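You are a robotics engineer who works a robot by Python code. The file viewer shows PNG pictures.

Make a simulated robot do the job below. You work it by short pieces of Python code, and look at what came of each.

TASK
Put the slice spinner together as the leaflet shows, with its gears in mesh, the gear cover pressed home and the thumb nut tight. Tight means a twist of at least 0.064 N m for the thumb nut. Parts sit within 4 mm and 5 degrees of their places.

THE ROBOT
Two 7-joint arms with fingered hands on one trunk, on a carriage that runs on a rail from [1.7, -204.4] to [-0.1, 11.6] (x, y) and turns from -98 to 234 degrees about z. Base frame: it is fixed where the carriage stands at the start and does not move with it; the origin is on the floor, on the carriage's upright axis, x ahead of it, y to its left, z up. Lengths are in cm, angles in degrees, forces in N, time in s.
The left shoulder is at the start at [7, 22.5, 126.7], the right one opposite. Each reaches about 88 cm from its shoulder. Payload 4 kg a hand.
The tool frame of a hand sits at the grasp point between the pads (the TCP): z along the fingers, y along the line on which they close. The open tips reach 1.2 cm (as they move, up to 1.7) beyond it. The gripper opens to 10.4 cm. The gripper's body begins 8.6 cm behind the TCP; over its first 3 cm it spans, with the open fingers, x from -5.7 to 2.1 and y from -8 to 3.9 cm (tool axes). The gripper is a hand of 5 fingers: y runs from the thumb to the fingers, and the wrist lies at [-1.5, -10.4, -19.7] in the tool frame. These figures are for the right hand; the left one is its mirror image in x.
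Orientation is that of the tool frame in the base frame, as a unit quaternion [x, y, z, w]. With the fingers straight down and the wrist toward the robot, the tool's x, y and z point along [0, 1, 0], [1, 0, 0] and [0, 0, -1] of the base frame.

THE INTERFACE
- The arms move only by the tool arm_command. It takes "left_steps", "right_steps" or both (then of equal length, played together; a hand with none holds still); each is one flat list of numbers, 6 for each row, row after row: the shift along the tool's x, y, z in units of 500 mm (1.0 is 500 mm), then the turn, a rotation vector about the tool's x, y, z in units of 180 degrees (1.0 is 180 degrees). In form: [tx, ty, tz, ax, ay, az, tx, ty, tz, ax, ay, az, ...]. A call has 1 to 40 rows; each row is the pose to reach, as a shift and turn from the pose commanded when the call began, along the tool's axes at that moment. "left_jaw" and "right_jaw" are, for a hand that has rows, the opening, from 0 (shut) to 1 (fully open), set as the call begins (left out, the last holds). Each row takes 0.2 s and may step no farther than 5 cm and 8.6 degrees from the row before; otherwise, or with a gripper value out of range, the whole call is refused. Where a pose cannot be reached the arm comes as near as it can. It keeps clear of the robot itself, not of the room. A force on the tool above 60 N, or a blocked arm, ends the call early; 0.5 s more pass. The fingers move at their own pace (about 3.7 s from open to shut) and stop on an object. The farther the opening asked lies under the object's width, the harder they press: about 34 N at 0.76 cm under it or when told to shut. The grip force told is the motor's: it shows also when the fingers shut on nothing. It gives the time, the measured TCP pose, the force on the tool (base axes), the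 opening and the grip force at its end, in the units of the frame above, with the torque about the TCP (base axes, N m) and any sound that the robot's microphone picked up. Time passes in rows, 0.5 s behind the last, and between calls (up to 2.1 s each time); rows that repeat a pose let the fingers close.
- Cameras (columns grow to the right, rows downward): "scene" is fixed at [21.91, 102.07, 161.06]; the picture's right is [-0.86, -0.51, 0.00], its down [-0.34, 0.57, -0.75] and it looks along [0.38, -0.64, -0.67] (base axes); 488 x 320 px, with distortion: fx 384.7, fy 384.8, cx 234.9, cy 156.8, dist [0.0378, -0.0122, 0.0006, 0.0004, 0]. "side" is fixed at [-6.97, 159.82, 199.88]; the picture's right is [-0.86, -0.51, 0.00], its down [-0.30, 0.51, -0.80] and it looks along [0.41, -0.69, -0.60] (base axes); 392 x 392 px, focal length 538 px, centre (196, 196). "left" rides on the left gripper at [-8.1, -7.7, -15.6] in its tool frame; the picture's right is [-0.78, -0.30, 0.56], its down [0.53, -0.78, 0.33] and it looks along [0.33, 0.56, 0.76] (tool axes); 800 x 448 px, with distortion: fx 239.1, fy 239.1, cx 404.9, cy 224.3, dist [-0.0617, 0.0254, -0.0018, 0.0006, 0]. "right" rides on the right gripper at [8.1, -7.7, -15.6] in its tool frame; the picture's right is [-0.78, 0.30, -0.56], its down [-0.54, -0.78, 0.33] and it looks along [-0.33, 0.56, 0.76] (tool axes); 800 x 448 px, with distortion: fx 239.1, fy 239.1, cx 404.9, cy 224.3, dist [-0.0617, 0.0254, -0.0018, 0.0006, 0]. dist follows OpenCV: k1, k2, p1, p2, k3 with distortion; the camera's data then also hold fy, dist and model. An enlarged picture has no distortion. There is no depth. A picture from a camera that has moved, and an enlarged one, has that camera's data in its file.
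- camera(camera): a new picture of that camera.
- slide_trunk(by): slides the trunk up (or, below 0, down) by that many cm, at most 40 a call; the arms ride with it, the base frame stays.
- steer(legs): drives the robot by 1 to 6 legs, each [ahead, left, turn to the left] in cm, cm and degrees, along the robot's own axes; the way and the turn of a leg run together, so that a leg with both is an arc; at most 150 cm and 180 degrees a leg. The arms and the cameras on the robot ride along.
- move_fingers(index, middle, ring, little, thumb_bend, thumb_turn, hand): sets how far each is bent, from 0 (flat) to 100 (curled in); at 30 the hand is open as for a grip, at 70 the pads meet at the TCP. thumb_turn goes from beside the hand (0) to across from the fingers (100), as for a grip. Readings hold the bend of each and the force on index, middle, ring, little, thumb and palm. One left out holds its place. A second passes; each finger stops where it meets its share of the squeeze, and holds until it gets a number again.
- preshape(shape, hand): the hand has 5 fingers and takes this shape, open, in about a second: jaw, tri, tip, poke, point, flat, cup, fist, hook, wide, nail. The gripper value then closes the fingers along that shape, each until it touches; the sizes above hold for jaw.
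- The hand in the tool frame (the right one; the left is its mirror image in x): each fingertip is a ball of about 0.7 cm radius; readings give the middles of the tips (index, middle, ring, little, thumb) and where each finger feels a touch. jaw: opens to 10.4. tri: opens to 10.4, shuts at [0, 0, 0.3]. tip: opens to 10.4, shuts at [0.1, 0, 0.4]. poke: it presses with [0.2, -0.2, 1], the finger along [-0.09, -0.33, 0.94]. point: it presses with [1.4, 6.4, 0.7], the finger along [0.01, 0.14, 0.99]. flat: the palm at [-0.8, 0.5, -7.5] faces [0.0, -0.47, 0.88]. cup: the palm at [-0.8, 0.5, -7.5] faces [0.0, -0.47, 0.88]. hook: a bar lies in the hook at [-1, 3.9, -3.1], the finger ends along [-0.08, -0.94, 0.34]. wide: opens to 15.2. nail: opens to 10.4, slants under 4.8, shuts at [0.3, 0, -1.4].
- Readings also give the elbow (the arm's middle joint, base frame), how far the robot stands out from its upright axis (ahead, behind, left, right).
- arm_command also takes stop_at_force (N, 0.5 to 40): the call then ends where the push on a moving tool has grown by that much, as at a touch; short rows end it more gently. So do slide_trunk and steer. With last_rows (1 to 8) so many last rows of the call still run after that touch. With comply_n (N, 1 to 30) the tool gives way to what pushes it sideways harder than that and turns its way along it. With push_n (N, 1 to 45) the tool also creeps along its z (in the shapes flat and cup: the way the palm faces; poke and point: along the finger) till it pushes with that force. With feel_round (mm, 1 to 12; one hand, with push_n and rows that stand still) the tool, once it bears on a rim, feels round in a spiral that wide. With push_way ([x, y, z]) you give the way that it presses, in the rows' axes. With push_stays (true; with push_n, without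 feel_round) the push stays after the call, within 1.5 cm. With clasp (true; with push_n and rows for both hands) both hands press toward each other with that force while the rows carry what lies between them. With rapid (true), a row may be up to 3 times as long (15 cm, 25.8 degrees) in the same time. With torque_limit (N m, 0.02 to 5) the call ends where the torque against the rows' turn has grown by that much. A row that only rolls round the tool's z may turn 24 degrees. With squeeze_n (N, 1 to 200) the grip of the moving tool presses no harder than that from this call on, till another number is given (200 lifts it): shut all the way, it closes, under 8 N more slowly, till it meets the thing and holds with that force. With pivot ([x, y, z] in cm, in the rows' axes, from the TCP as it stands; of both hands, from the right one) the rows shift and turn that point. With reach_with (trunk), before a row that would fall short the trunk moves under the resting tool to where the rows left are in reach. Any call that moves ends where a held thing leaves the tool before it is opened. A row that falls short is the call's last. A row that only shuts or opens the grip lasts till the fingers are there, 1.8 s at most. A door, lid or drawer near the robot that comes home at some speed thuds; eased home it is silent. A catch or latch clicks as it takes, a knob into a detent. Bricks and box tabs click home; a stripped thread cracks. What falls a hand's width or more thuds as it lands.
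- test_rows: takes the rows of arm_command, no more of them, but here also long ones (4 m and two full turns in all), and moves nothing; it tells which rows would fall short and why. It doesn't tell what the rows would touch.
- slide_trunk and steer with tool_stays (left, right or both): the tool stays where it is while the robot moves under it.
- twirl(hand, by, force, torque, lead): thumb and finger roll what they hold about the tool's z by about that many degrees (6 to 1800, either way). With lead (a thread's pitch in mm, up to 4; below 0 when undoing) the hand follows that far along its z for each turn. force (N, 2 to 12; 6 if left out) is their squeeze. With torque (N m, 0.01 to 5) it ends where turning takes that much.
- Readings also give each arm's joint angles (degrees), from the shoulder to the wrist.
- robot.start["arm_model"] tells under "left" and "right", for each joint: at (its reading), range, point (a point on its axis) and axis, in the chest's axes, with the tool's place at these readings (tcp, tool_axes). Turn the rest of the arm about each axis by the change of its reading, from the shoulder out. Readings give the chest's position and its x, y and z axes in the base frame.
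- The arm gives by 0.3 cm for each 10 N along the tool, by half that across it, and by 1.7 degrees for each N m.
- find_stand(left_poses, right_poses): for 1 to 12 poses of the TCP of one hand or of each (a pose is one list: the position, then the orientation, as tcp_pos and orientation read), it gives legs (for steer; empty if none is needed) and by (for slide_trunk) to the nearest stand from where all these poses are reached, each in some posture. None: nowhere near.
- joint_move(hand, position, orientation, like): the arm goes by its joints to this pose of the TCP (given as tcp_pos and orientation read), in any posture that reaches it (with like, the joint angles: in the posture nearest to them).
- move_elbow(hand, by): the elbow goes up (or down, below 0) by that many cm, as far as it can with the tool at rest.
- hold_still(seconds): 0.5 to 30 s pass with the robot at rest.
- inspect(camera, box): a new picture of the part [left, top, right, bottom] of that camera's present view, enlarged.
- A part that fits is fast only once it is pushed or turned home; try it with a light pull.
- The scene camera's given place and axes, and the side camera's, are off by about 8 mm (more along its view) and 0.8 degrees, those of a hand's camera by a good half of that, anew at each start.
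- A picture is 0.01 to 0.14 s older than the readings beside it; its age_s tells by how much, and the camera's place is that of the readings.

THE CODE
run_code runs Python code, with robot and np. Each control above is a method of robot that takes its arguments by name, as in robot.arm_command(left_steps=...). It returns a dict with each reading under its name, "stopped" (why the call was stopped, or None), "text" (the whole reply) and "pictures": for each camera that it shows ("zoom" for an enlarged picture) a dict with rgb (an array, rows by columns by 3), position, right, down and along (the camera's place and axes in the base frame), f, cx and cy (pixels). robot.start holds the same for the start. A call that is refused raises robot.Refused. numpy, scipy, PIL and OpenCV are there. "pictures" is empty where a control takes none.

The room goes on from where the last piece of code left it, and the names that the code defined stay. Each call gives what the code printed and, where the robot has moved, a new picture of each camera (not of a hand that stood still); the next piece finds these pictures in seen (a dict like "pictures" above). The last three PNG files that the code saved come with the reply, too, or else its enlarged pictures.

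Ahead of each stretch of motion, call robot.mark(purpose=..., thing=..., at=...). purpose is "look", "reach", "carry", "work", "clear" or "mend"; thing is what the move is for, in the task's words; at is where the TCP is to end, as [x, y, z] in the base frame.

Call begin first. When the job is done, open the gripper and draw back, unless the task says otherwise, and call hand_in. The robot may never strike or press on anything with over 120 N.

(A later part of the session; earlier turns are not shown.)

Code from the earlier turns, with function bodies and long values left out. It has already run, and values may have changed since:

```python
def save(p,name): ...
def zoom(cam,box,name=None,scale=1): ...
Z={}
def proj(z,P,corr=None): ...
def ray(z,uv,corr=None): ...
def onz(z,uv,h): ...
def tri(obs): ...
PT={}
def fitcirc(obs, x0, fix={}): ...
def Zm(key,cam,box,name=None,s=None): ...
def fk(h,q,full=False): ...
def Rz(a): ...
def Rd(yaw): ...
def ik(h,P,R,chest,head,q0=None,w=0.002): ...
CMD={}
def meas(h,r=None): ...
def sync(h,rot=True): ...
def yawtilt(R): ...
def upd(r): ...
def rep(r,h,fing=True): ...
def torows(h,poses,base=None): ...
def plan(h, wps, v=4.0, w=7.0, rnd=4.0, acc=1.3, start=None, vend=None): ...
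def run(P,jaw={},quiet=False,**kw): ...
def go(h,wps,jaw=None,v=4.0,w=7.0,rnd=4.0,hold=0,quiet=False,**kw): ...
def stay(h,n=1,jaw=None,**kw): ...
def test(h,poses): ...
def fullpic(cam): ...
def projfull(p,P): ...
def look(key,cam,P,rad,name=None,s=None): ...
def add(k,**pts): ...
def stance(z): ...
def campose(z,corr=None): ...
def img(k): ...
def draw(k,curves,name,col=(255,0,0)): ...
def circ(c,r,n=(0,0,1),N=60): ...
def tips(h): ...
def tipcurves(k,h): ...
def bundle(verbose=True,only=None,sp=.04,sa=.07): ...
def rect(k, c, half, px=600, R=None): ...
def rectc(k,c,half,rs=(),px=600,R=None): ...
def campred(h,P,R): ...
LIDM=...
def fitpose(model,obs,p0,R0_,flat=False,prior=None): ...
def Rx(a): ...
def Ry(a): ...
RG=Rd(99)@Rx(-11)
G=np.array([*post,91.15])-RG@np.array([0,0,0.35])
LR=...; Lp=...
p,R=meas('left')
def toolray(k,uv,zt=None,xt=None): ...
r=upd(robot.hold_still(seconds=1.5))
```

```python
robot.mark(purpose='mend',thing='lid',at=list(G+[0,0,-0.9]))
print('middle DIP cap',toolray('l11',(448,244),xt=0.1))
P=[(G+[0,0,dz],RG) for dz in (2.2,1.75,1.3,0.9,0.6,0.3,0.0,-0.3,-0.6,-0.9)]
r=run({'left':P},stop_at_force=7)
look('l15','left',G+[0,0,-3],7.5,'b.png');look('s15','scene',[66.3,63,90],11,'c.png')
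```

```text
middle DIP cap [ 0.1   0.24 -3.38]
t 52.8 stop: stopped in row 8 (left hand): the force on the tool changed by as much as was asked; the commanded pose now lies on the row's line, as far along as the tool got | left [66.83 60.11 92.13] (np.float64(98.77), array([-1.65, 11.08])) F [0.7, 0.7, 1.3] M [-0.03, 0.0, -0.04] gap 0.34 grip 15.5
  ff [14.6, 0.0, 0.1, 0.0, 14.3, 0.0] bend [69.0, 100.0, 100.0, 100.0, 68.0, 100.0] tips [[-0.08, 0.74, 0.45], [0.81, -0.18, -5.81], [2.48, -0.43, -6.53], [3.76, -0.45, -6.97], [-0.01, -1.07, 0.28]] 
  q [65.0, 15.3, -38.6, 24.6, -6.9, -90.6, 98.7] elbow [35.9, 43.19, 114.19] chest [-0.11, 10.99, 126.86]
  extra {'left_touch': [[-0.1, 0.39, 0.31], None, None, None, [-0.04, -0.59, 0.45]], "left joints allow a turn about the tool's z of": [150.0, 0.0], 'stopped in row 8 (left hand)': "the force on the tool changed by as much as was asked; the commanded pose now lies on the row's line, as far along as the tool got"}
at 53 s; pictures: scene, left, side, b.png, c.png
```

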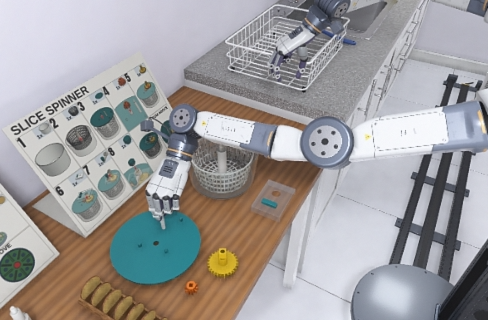

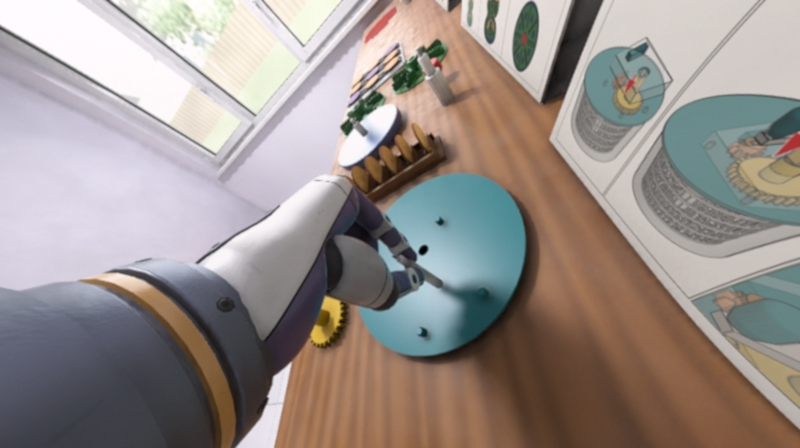

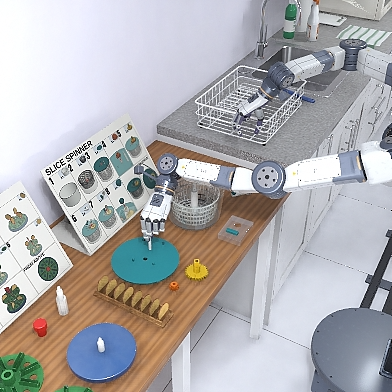

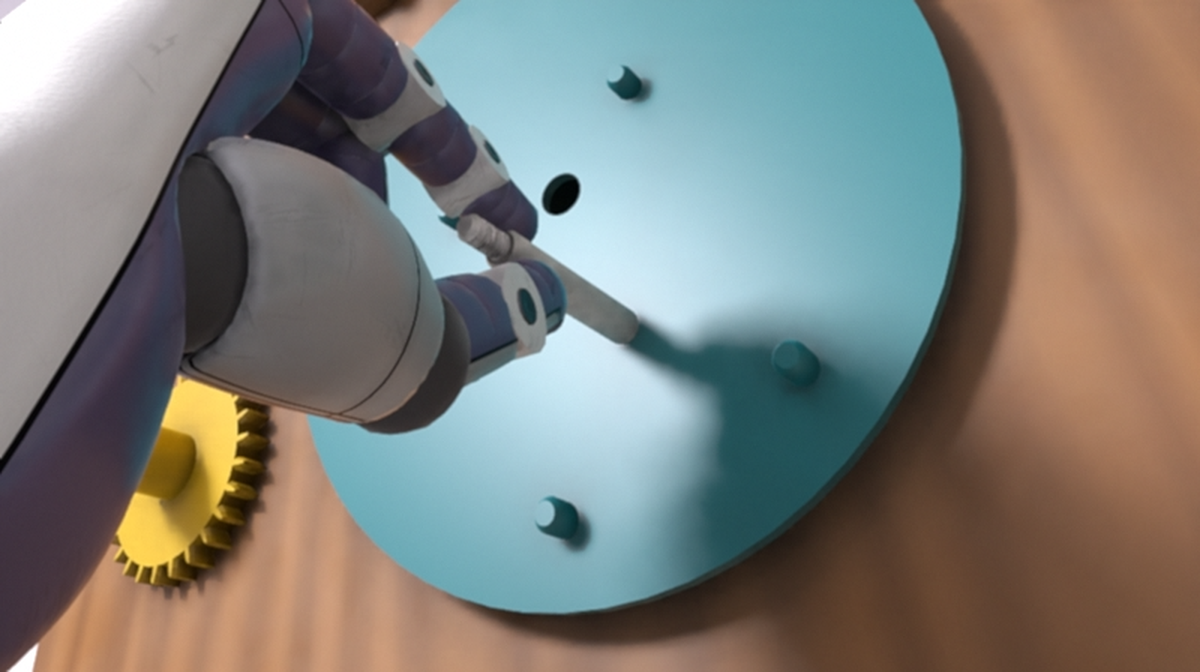

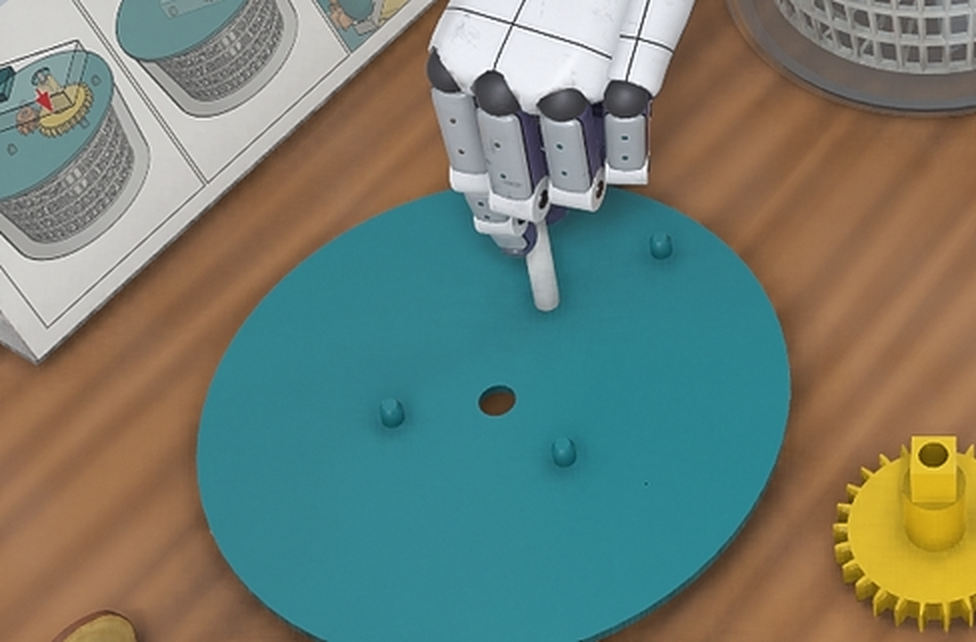

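```python
Lp,LR=fitpose(LIDM,{'l15':{'hole':(561,194),'a':(785,354),'b':(544,514),'d':(615,74),'post_top':(466,227)},'s15':{'hole':(497,400),'b':(660,238),'c':(563,443),'d':(390,403)}},Lp,LR)
post=Lp+LR@LIDM['post_base'];print(post)
for yw,tl in [(103,13),(106,14)]:
    RG2=Rd(yw)@Rx(-tl);G2=np.array([*post[:2],90.4])-RG2@np.array([0,-0.1,0.35])
    test('left',[(G2,RG2)])
```

```text
pos [65.72 64.43 87.13] yaw -74.15 normal lean [-0.11 -0.31] res [-0.3 -0.9  1.4  2.3  1.2 -0.9 -0.2 -1.  -1.5 -1.1  1.   0.4 -0.  -0.2  0.   0.1  1.2  0.7]
[66.96 60.07 87.11]
left hand would fall short: row 1 (row 1: the arm is stretched; short by 0.7 cm and 2.0 degrees; the last pose is in reach with the trunk moved by -5.0 cm; with reach_with the robot looks for a place from which the rows are in reach)
left fingertips at the last pose, as now bent (base frame): [[66.9, 60.8, 90.4], [66.5, 58.4, 96.2], [65.0, 57.7, 96.8], [63.8, 57.2, 97.3], [67.2, 59.1, 90.1]]
left hand would fall short: row 1 (row 1: the arm is stretched; short by 0.9 cm and 5.0 degrees; the last pose is in reach with the trunk moved by -10.0 cm; with reach_with the robot looks for a place from which the rows are in reach)
left fingertips at the last pose, as now bent (base frame): [[66.9, 60.8, 90.4], [66.7, 58.3, 96.2], [65.1, 57.4, 96.8], [64.0, 56.9, 97.3], [67.3, 59.1, 90.0]]
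at 53 s; pictures: scene, side
```

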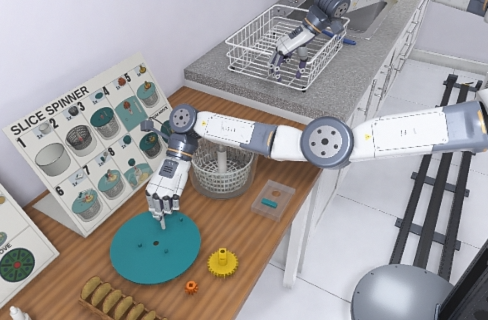

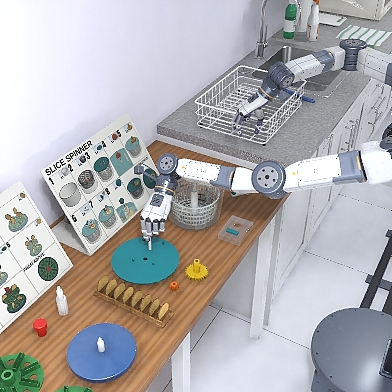

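```python
c=CMD['left'][0].copy()
r=go('left',[(c+[-1.8,-0.15,0.1],Rd(86)@Rx(-11))],v=0.6,w=3.0)
look('l16','left',meas('left')[0]+[0,0,-3],7.5,'b.png');look('s16','scene',[66.3,63,90],11,'c.png')
```

```text
t 54.4 stop: None | left [65.02 59.79 92.22] (np.float64(86.09), array([ 0.83, 11.04])) F [0.0, 1.5, -0.3] M [-0.04, 0.02, 0.04] gap 0.34 grip 15.3
  ff [13.9, 0.1, 0.0, 0.1, 13.6, 0.1] bend [69.0, 100.0, 100.0, 100.0, 68.0, 100.0] tips [[-0.08, 0.74, 0.45], [0.81, -0.18, -5.81], [2.48, -0.43, -6.53], [3.76, -0.45, -6.97], [-0.28, -1.06, 0.35]] 
  q [52.6, 25.9, -37.8, 53.8, -4.0, -94.9, 90.4] elbow [30.82, 48.78, 109.13] chest [-0.08, 11.01, 126.87]
  extra {'left_touch': [[0.0, 0.34, 0.36], None, None, None, [-0.06, -0.55, 0.46]], "left joints allow a turn about the tool's z of": [150.0, -30.0]}
at 54 s; pictures: scene, left, side, b.png, c.png
```

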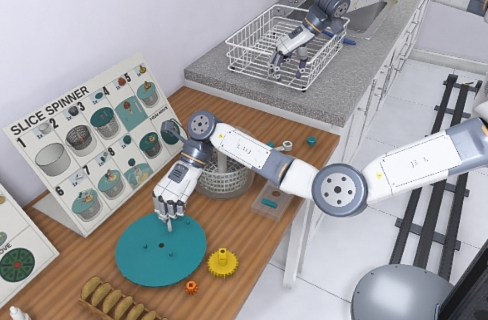

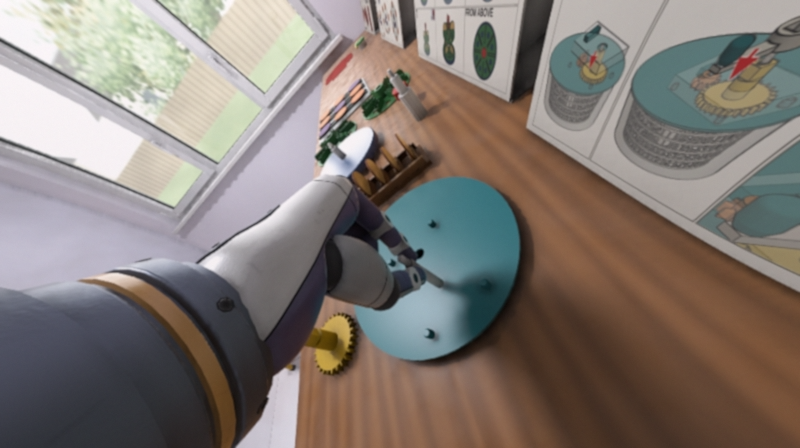

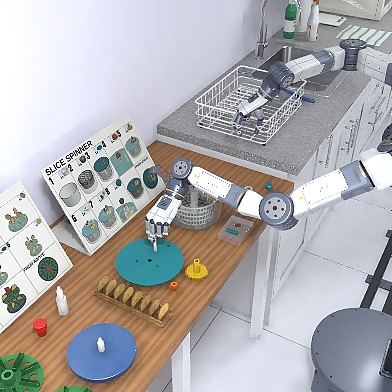

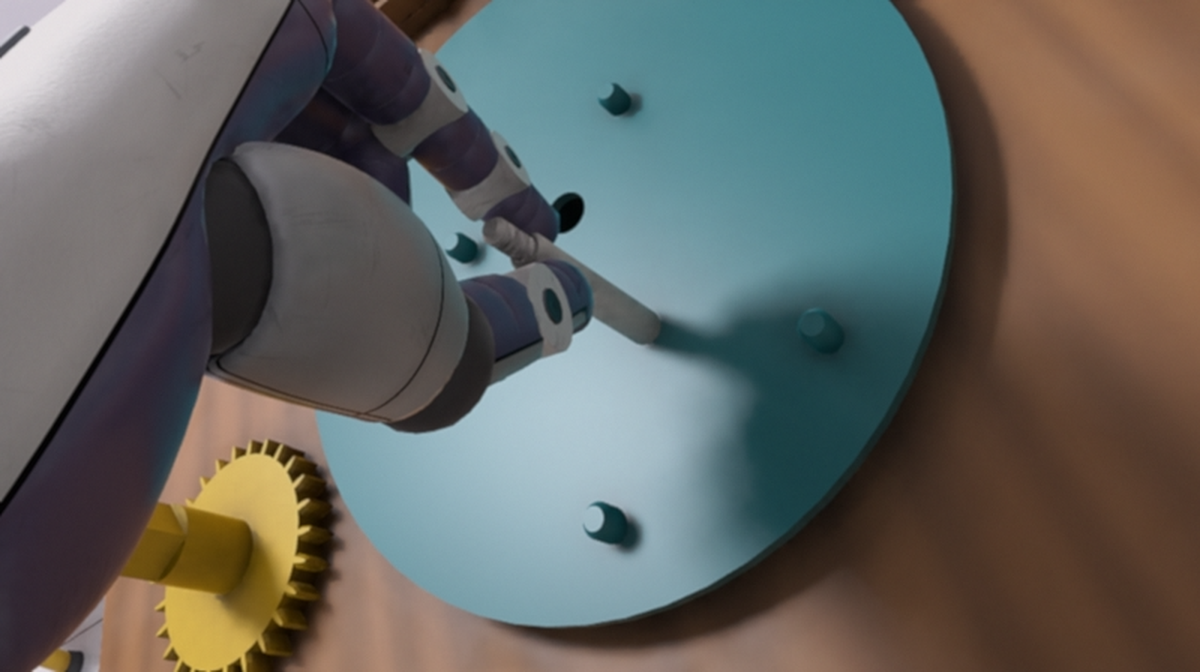

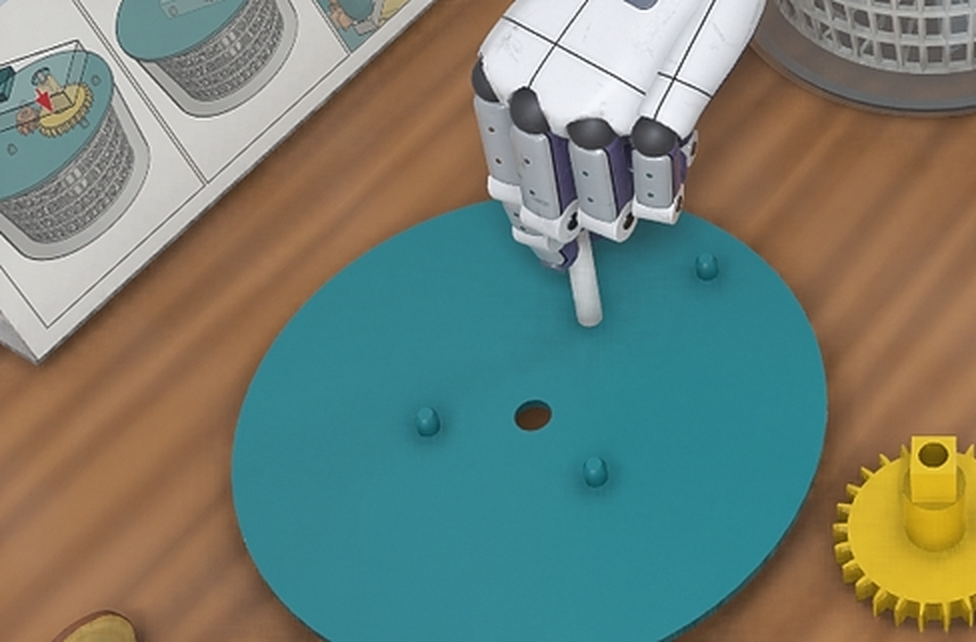

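```python
Lp,LR=fitpose(LIDM,{'l16':{'a':(811,323),'b':(593,519),'d':(606,90),'post_top':(491,230)},'s16':{'hole':(532,415),'b':(706,259),'c':(595,463),'d':(426,413)}},Lp,LR)
post=Lp+LR@LIDM['post_base'];print(post,'gap pinion',np.linalg.norm(Lp[:2]-[52.41,69.25])-11.7,'gap gear',np.linalg.norm(Lp[:2]-[49.86,60.77])-13.7)
for yw,tl in [(107,12),(109,13)]:
    RG2=Rd(yw)@Rx(-tl);G2=np.array([*post[:2],90.4])-RG2@np.array([0,-0.1,0.35])
    test('left',[(G2,RG2)])
```

```text
pos [64.3  64.32 87.11] yaw -77.94 normal lean [ 0.05 -0.14] res [ 0.4  1.9  0.9  0.6 -2.1  1.7 -1.1 -0.5 -0.1  0.5 -2.3 -0.7 -2.4 -0.1 -1.1  0.6]
[65.25 59.88 87.09] gap pinion 1.1743469447739976 gap gear 1.1720179082259587
every row is in reach
left fingertips at the last pose, as now bent (base frame): [[65.2, 60.6, 90.4], [64.9, 58.3, 96.2], [63.4, 57.4, 96.9], [62.3, 56.9, 97.3], [65.8, 58.9, 90.1]]
every row is in reach
left fingertips at the last pose, as now bent (base frame): [[65.1, 60.6, 90.4], [65.0, 58.1, 96.2], [63.5, 57.3, 96.8], [62.5, 56.7, 97.3], [65.8, 59.0, 90.1]]
at 54 s; pictures: scene, side
```

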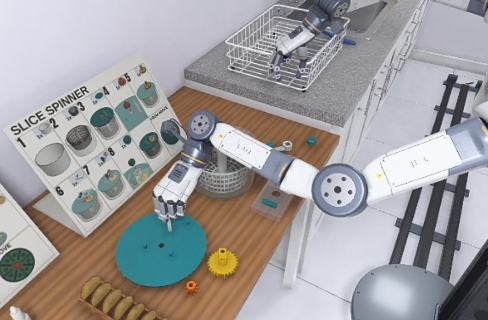

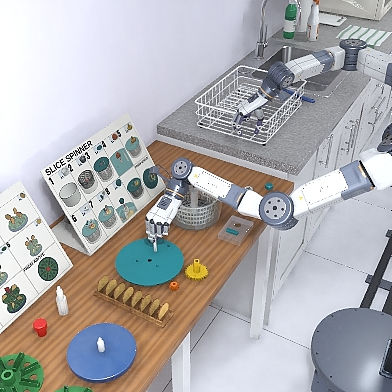

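```python
RG2=Rd(104.5)@Rx(-13);G2=np.array([*post[:2],90.5])-RG2@np.array([0,-0.1,0.35])
robot.mark(purpose='mend',thing='lid',at=list(G2))
P=[CMD['left']]*3+plan('left',[(G2,RG2)],v=1,w=4)
r=run({'left':P},{'left':0.2})
look('l17','left',G2+[0,0,-3],7.5,'a.png');look('s17','scene',[66.3,63,90],11,'c.png')
```

```text
t 57.6 stop: None | left [65.28 59.88 90.75] (np.float64(104.57), array([-3.21, 12.55])) F [-0.6, 0.5, 0.6] M [-0.01, 0.0, 0.02] gap 2.01 grip 0.0
  ff [0.1, 0.4, 0.0, 0.0, 0.0, 0.0] bend [61.0, 93.0, 95.0, 96.0, 62.0, 100.0] tips [[0.06, 1.83, 0.41], [0.92, -0.3, -4.69], [2.53, -0.66, -5.59], [3.56, -0.74, -6.17], [-0.13, -1.82, 0.34]] 
  q [65.2, 13.2, -37.7, 19.8, -9.2, -92.3, 104.0] elbow [36.2, 41.94, 114.39] chest [-0.08, 11.0, 126.87]
  extra {'left_touch': [None, [0.42, 1.23, -2.82], None, None, None], "left joints allow a turn about the tool's z of": [160.0, 0.0]}
at 58 s; pictures: scene, left, side, a.png, c.png
```

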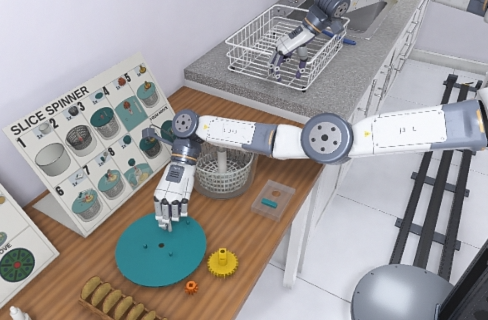

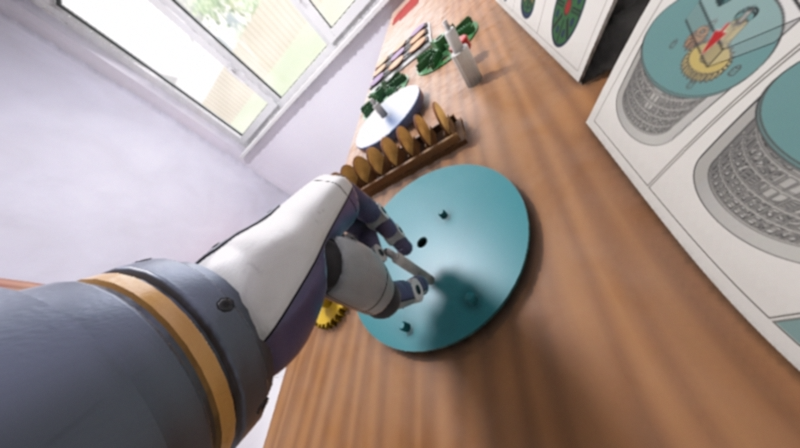

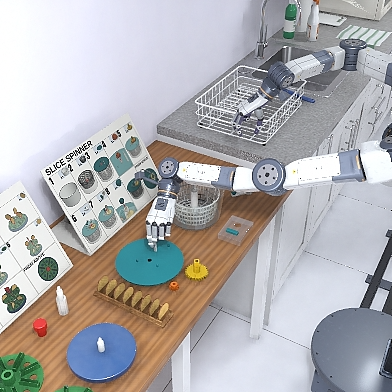

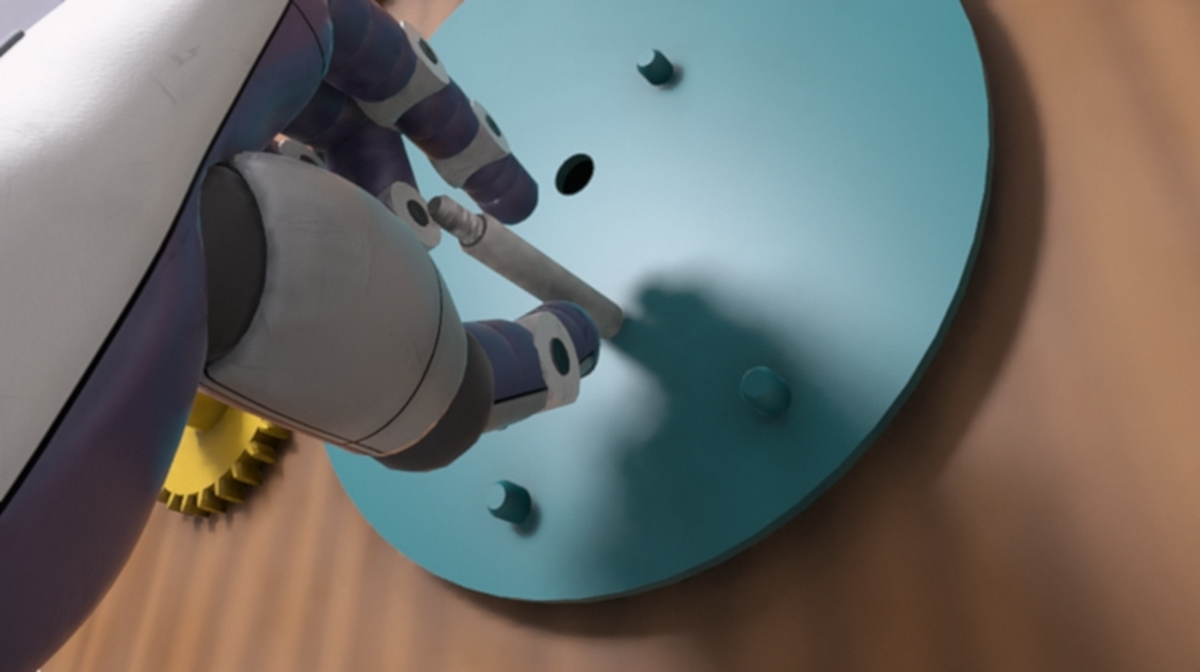

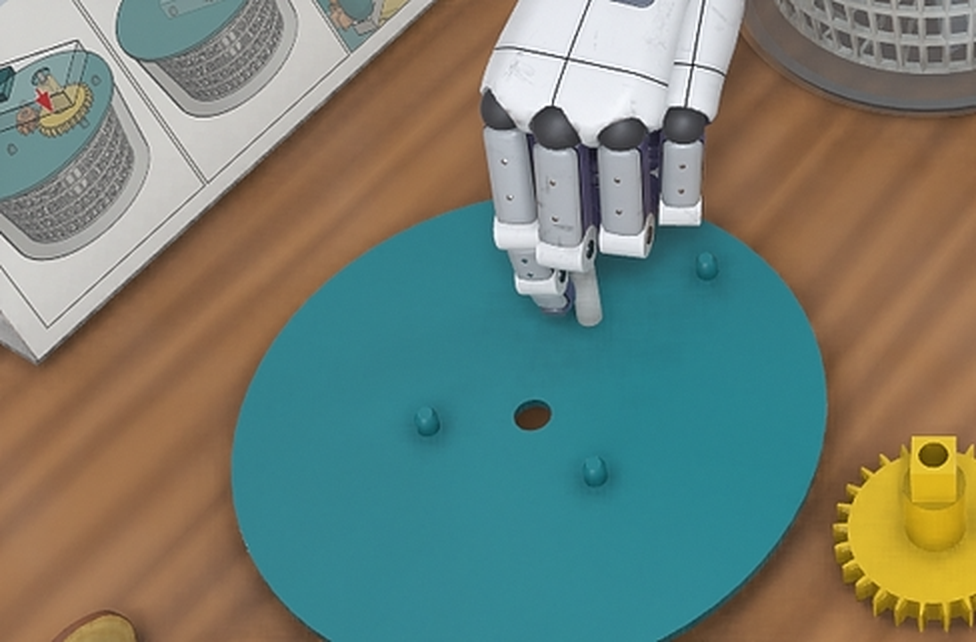

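```python
r=stay('left',3,jaw=0.0,squeeze_n=18)
look('l18','left',G2+[0,0,-3],7.5,'a.png')
if r['left_finger forces'][4]>7 and r['left_finger forces'][0]>7:
    robot.mark(purpose='carry',thing='lid',at=[62,33.5,101])
    r=go('left',[(G2+[0.4,0,4],RG2)],v=0.8,hold=2)
    look('l19','left',G2+[0.4,0,1],7.5,'b.png');look('s19','scene',[65.3,63,91],11,'c.png')
```

```text
t 59.5 stop: None | left [65.24 59.93 90.57] (np.float64(104.56), array([-3.32, 12.54])) F [0.3, 0.1, 0.2] M [-0.05, -0.01, 0.02] gap 0.18 grip 17.4
  ff [16.3, 0.0, 0.1, 0.0, 16.6, 0.1] bend [68.0, 99.0, 100.0, 100.0, 68.0, 100.0] tips [[-0.11, 0.74, 0.43], [0.87, -0.35, -5.62], [2.5, -0.61, -6.43], [3.62, -0.66, -6.94], [-0.02, -0.93, 0.25]] 
  q [65.2, 13.2, -37.6, 19.8, -9.2, -92.3, 104.0] elbow [36.2, 41.94, 114.39] chest [-0.07, 11.0, 126.87]
  extra {'left_mean force': [0.04, -0.12, 0.07], 'left_touch': [[-0.03, 0.38, 0.3], None, None, None, [0.12, -0.56, 0.47]], 'right_mean force': [0.17, 0.23, -0.04], "left joints allow a turn about the tool's z of": [160.0, 0.0]}
t 61.6 stop: None | left [65.62 59.84 94.77] (np.float64(104.56), array([-3.31, 12.43])) F [0.5, 0.3, -2.0] M [-0.05, 0.0, 0.01] gap 0.16 grip 17.7
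  ff [17.9, 0.0, 0.0, 0.1, 17.7, 0.0] bend [68.0, 100.0, 100.0, 100.0, 68.0, 100.0] tips [[-0.09, 0.82, 0.44], [0.84, -0.2, -5.84], [2.56, -0.49, -6.58], [3.71, -0.52, -7.08], [-0.02, -0.93, 0.25]] 
  q [65.6, 15.6, -37.0, 27.9, -9.2, -98.6, 100.6] elbow [35.94, 43.4, 114.59] chest [-0.06, 11.01, 126.87]
  extra {'left_mean force': [-0.12, -0.04, -1.96], 'left_touch': [[-0.02, 0.38, 0.29], None, None, None, [0.18, -0.52, 0.4]], 'right_mean force': [0.29, -0.28, 0.31], "left joints allow a turn about the tool's z of": [160.0, 0.0]}
at 62 s; pictures: scene, left, side, a.png, b.png, c.png
```

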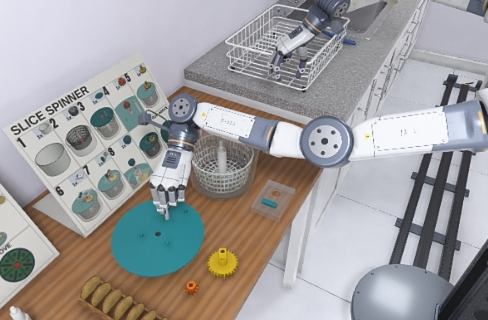

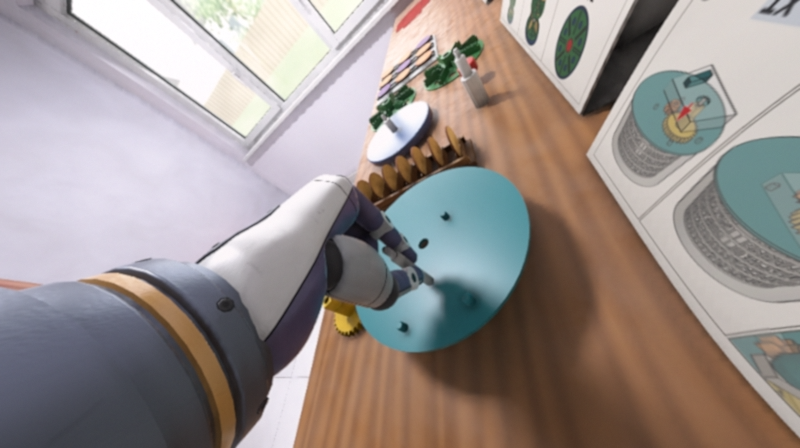

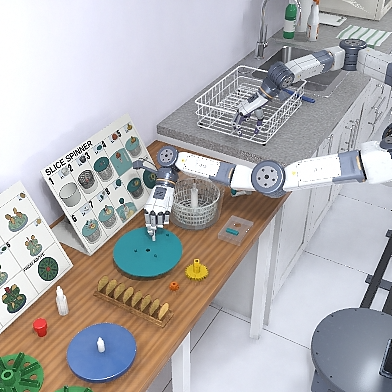

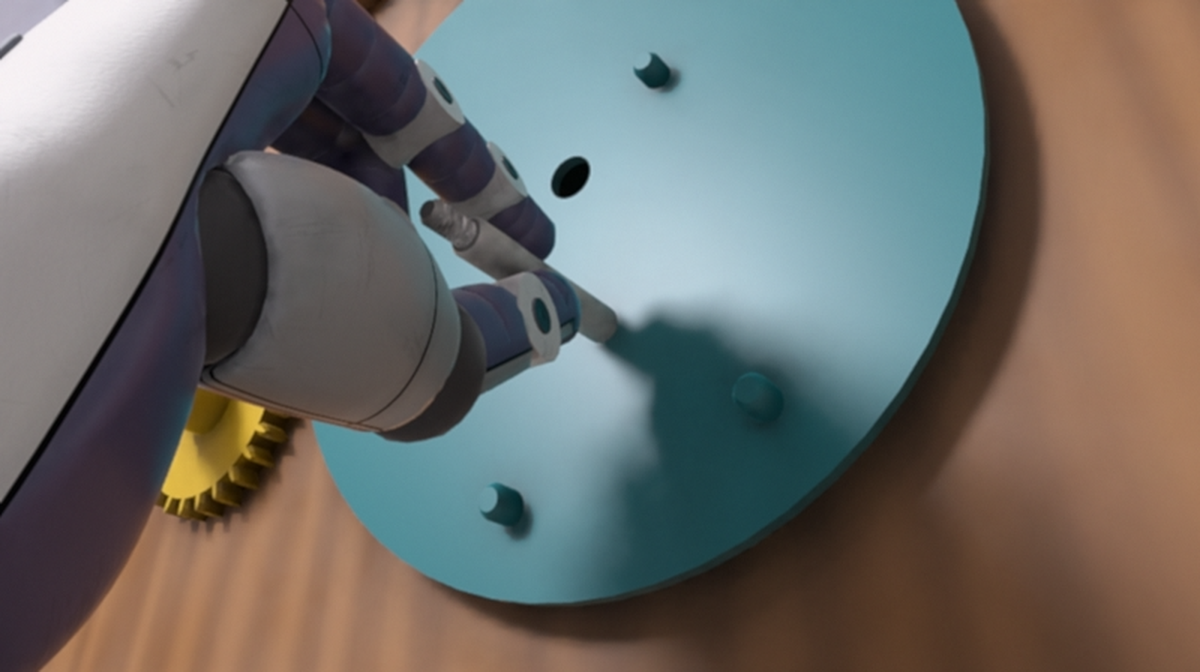

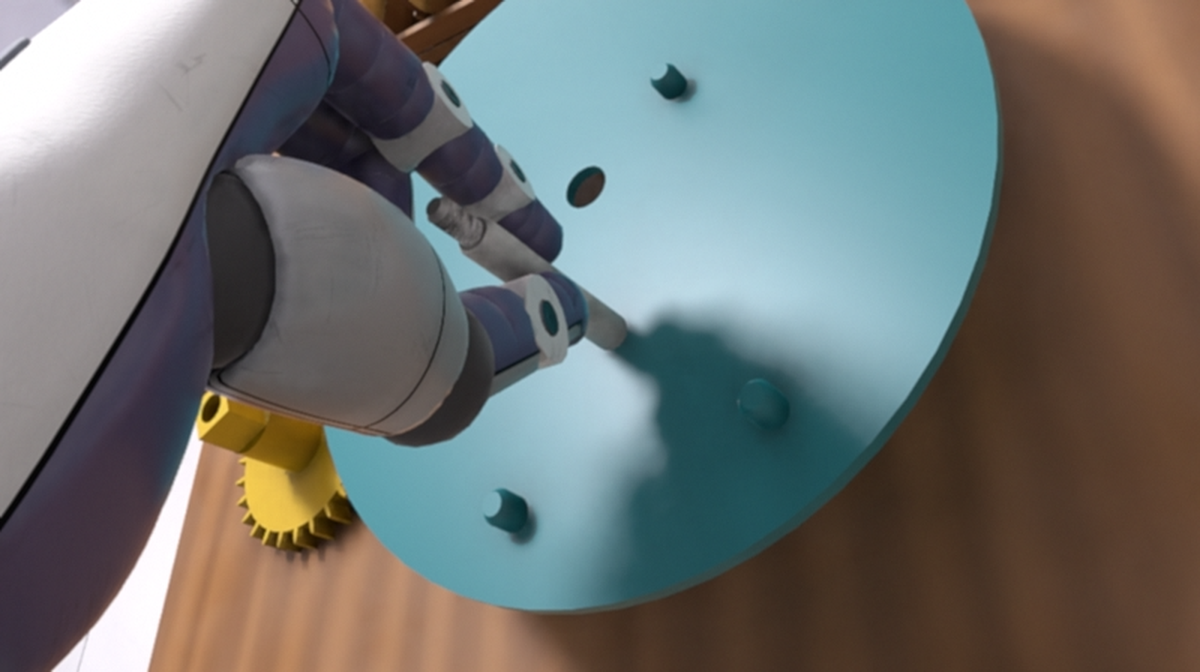

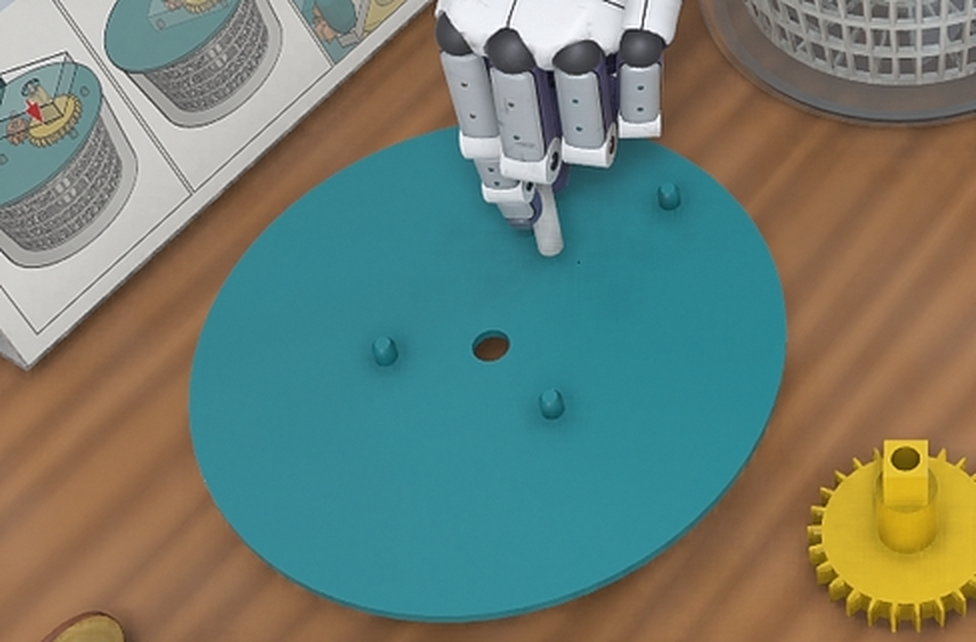

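```python
Lp,LR=fitpose(LIDM,{'l19':{'hole':(586,187),'a':(752,398),'b':(491,504),'d':(658,72),'post_top':(435,210)},'s19':{'hole':(491,345),'b':(668,187),'c':(551,395),'d':(383,342)}},Lp,LR)
p,R=meas('left');HP,HR=R.T@(Lp-p),R.T@LR;print(HP)
def handfor(P,Robj,HP,HR):
    R=Robj@HR.T;return np.array(P,float)-R@HP,R
C=np.array([64.66,37.13])
T1=handfor([*C,102.3],Rz(-125),HP,HR);T2=handfor([*C,100.2],Rz(-125),HP,HR);print(T1,yawtilt(T1[1]))
P=plan('left',[([65.6,59.5,T1[0][2]],Rz(-6)@RG2),T1,T2],v=2.2,w=4,rnd=3,acc=0.5);print(len(P))
test('left',P)
```

```text
pos [64.82 64.09 90.84] yaw -79.35 normal lean [-0.86  2.46] res [-1.1  0.2 -0.4  0.5  1.1  1.2  0.1  0.3 -0.4 -1.5  0.3 -0.1 -0.7  1.4 -1.4 -0.5  0.6  0. ]
[-0.3   3.32  4.8 ]
(array([ 62.11,  33.43, 106.04]), array([[-0.86,  0.5 ,  0.13],
       [ 0.52,  0.82,  0.23],
       [ 0.01,  0.27, -0.96]])) (np.float64(58.84), array([ 7.69, 13.32]))
23
every row is in reach
left fingertips at the last pose, as now bent (base frame): [[62.7, 34.1, 103.6], [60.5, 32.3, 109.3], [58.8, 32.7, 110.0], [57.8, 33.2, 110.5], [61.7, 32.6, 103.2]]
at 62 s; pictures: scene, side
```

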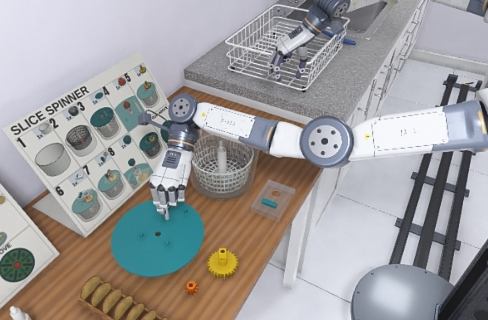

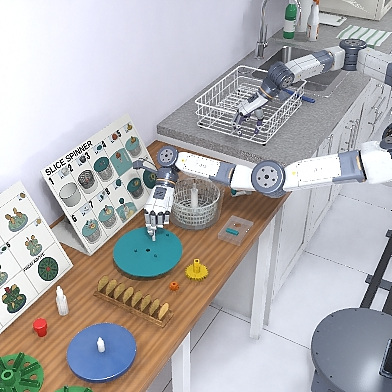

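```python
robot.mark(purpose='carry',thing='lid',at=[62.1,33.4,101])
r=run({'left':P})
look('l20','left',[*C,100],7.5,'a.png');look('s20','scene',[*C,99],11,'b.png');look('r20','right',[*C,99],11,'c.png')
```

```text
t 66.6 stop: None | left [ 62.14  33.34 103.67] (np.float64(59.04), array([ 7.41, 13.16])) F [0.2, 0.6, -1.5] M [-0.02, 0.03, -0.01] gap 0.17 grip 18.0
  ff [17.5, 0.1, 0.0, 0.0, 17.2, 0.0] bend [68.0, 100.0, 100.0, 100.0, 68.0, 100.0] tips [[-0.18, 0.67, 0.42], [0.84, -0.2, -5.84], [2.56, -0.49, -6.58], [3.71, -0.52, -7.08], [-0.15, -0.97, 0.34]] 
  q [42.9, 2.4, -29.8, 89.9, -32.8, -113.1, 62.1] elbow [30.12, 35.57, 102.88] chest [-0.06, 11.0, 126.81]
  extra {'left_touch': [[-0.12, 0.41, 0.26], None, None, None, [-0.04, -0.52, 0.39]], "left joints allow a turn about the tool's z of": [260.0, -30.0]}
at 67 s; pictures: scene, left, side, a.png, b.png, c.png
```

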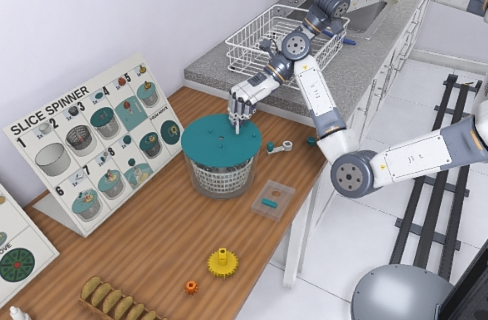

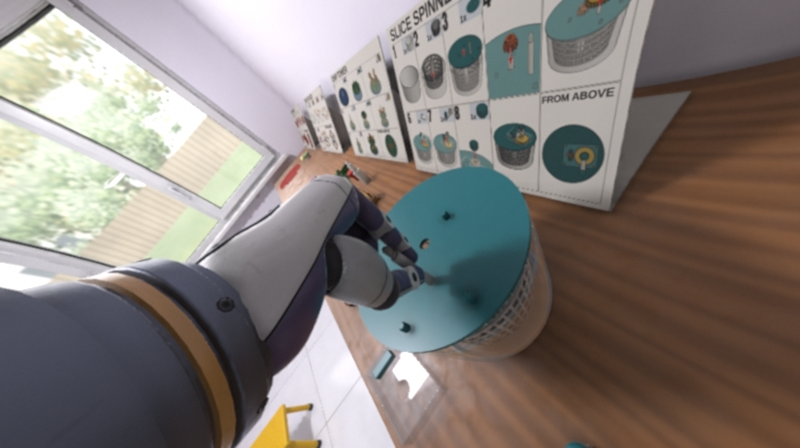

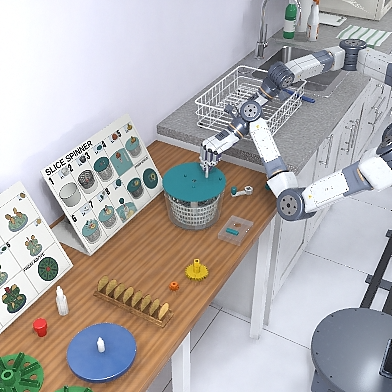

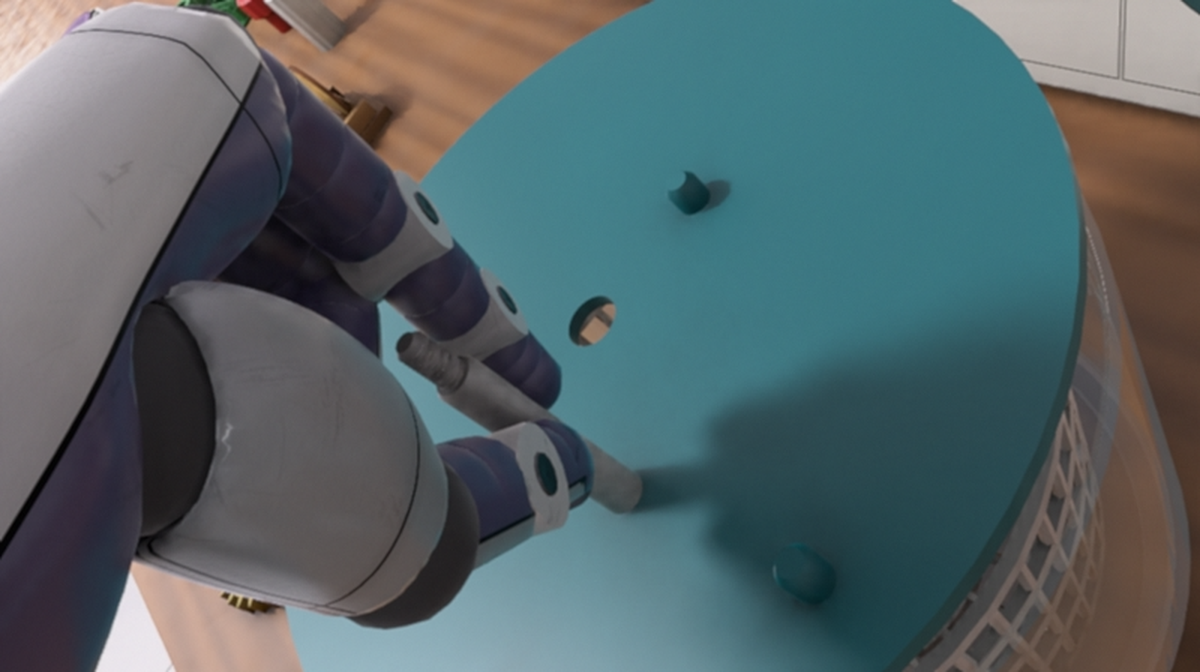

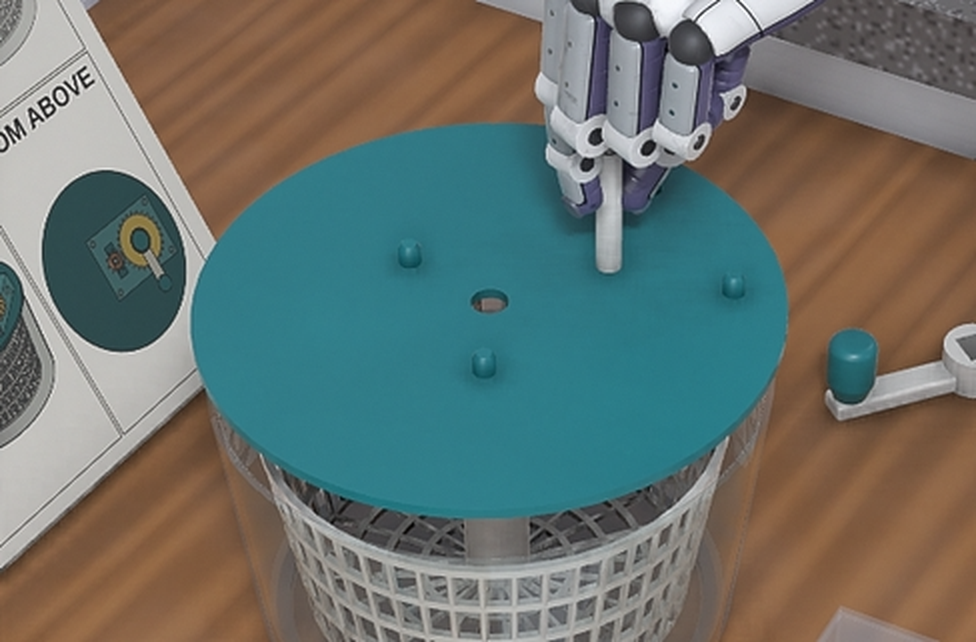

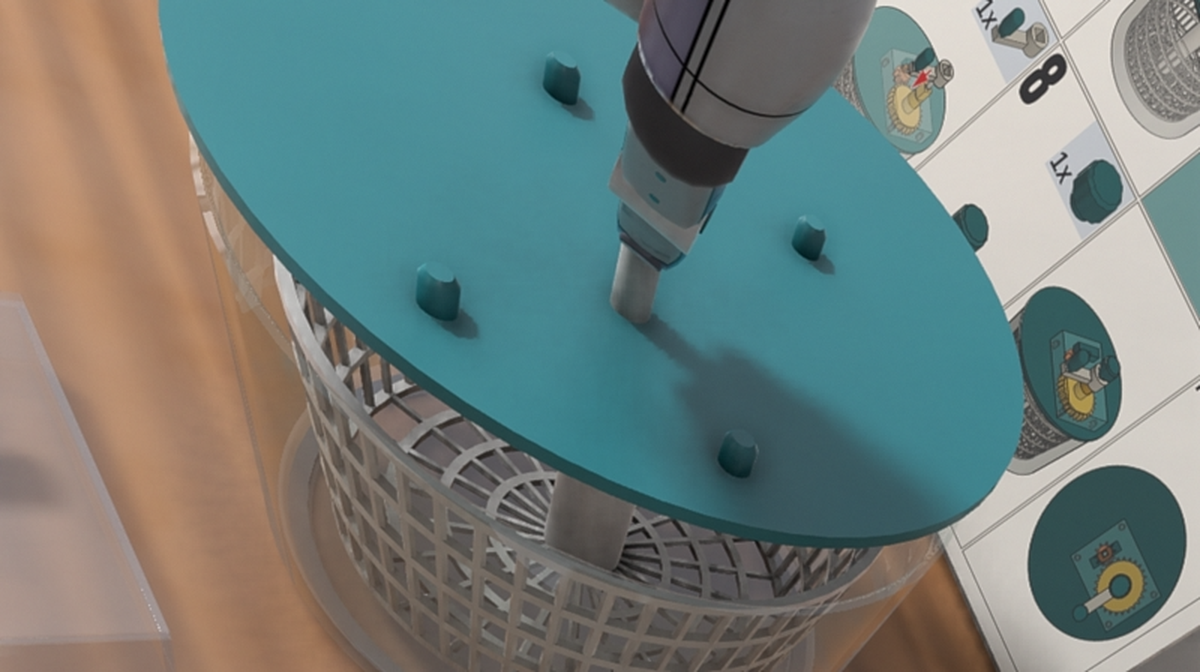

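```python
ob={'l20':{'hole':(593,321),'a':(788,567),'d':(677,180),'post_top':(406,346)},'s20':{'hole':(490,301),'b':(734,279),'c':(483,354),'d':(409,245)},'r20':{'b':(437,272),'a':(741,438),'c':(561,60),'d':(812,222)}}
Lp,LR=fitpose(LIDM,ob,[*C,100],Rz(-125))
for k in ob: fitpose(LIDM,{j:ob[j] for j in ob if j!=k},[*C,100],Rz(-125))
print(PT['sh2'],PT['pin_top'])
print('bowl rim',fitcirc({'r_bowl':[(237,200),(470,42),(350,60),(960,355),(275,295)],'l_bowl':[(296,400),(700,36),(875,190)],'s_bowl':[(187,230),(767,215),(257,100)],'r5':[(184,340),(197,232),(233,148),(287,72),(205,465)]},[65,37,96,9]))
print('col top',fitcirc({'r7':[(456,380),(500,336),(680,470),(625,515),(500,462),(560,500)],'s7':[(383,415),(628,412),(505,492),(420,470),(590,471)],'l7':[(468,465),(520,504),(712,372),(600,481),(680,337)]},[65,37,96,1.2]))
```

```text
pos [64.71 37.23 99.97] yaw -124.28 normal lean [-0.98  1.89] res [-0.4  1.1  0.3 -1.6 -1.5  3.2  0.6  1.7 -2.1  0.7 -1.7 -3.3 -0.9 -0.9 -0.8 -2.  -0.2  0.3 -1.9 -1.1  1.9  0.6 -0.5  0.2]
pos [64.69 37.24 99.96] yaw -124.11 normal lean [-0.96  1.82] res [-1.6  1.2 -1.2 -3.3 -0.  -0.5 -0.4 -1.4 -0.4  1.3 -2.  -0.5  0.5  0.4 -1.5 -0.1]
pos [ 64.71  37.2  100.01] yaw -124.29 normal lean [-0.92  1.86] res [-0.5  0.8  0.7 -1.3 -1.3  2.7  0.2  1.   0.6 -0.3 -0.9 -1.1  2.8 -0.1  0.5  0.1]
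pos [64.72 37.23 99.96] yaw -124.51 normal lean [-0.98  1.93] res [ 0.2  0.9 -0.7 -0.8 -0.7  3.2  0.4  1.7 -2.4  0.8 -1.9 -2.7 -1.6 -0.7 -0.8 -2.1]
[64.59 37.18 99.02] [64.71 37.08 90.93]
bowl rim (array([64.7 , 37.1 , 96.95,  9.94]), np.float64(0.066))
col top (array([64.68, 37.13, 96.08,  1.2 ]), np.float64(0.066))
at 67 s; pictures: none, as the robot has not moved
```

```python
p,R=CMD['left'];HP,HR=R.T@(Lp-p),R.T@LR
P=[]
for i,z in enumerate([99.8,99.55,99.3,99.0,98.7,98.4,98.15,97.9,97.7,97.5,97.3,97.1,96.9,96.7]):
    f=np.clip((99.2-z)/1.0,0,1);xy=np.array([64.63,37.17])*(1-f)+np.array([64.69,37.11])*f
    P.append(handfor([*xy,z],Rz(-124.3),HP,HR))
r=run({'left':P},stop_at_force=4)
look('l21','left',[*C,97],7.5,'a.png');look('s21','scene',[*C,97],11,'b.png');look('r21','right',[*C,97],11,'c.png')
```

```text
t 70.0 stop: stopped in row 14 (left hand): the force on the tool changed by as much as was asked; the commanded pose now lies on the row's line, as far along as the tool got | left [ 62.18  33.19 100.9 ] (np.float64(58.23), array([ 6.88, 15.25])) F [1.1, 0.2, 0.0] M [-0.04, 0.06, -0.01] gap 0.17 grip 18.1
  ff [18.4, 0.0, 0.1, 0.0, 17.8, 0.0] bend [68.0, 100.0, 100.0, 100.0, 68.0, 100.0] tips [[-0.2, 0.76, 0.36], [0.84, -0.2, -5.84], [2.56, -0.49, -6.58], [3.71, -0.52, -7.08], [-0.15, -0.97, 0.34]] 
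  q [40.7, 2.2, -31.3, 87.6, -34.3, -110.6, 64.1] elbow [29.37, 35.18, 102.14] chest [-0.1, 10.99, 126.81]
  extra {'left_touch': [[-0.17, 0.38, 0.42], None, None, None, [0.02, -0.58, 0.36]], "left joints allow a turn about the tool's z of": [260.0, -30.0], 'stopped in row 14 (left hand)': "the force on the tool changed by as much as was asked; the commanded pose now lies on the row's line, as far along as the tool got"}
at 70 s; pictures: scene, left, side, a.png, b.png, c.png
```

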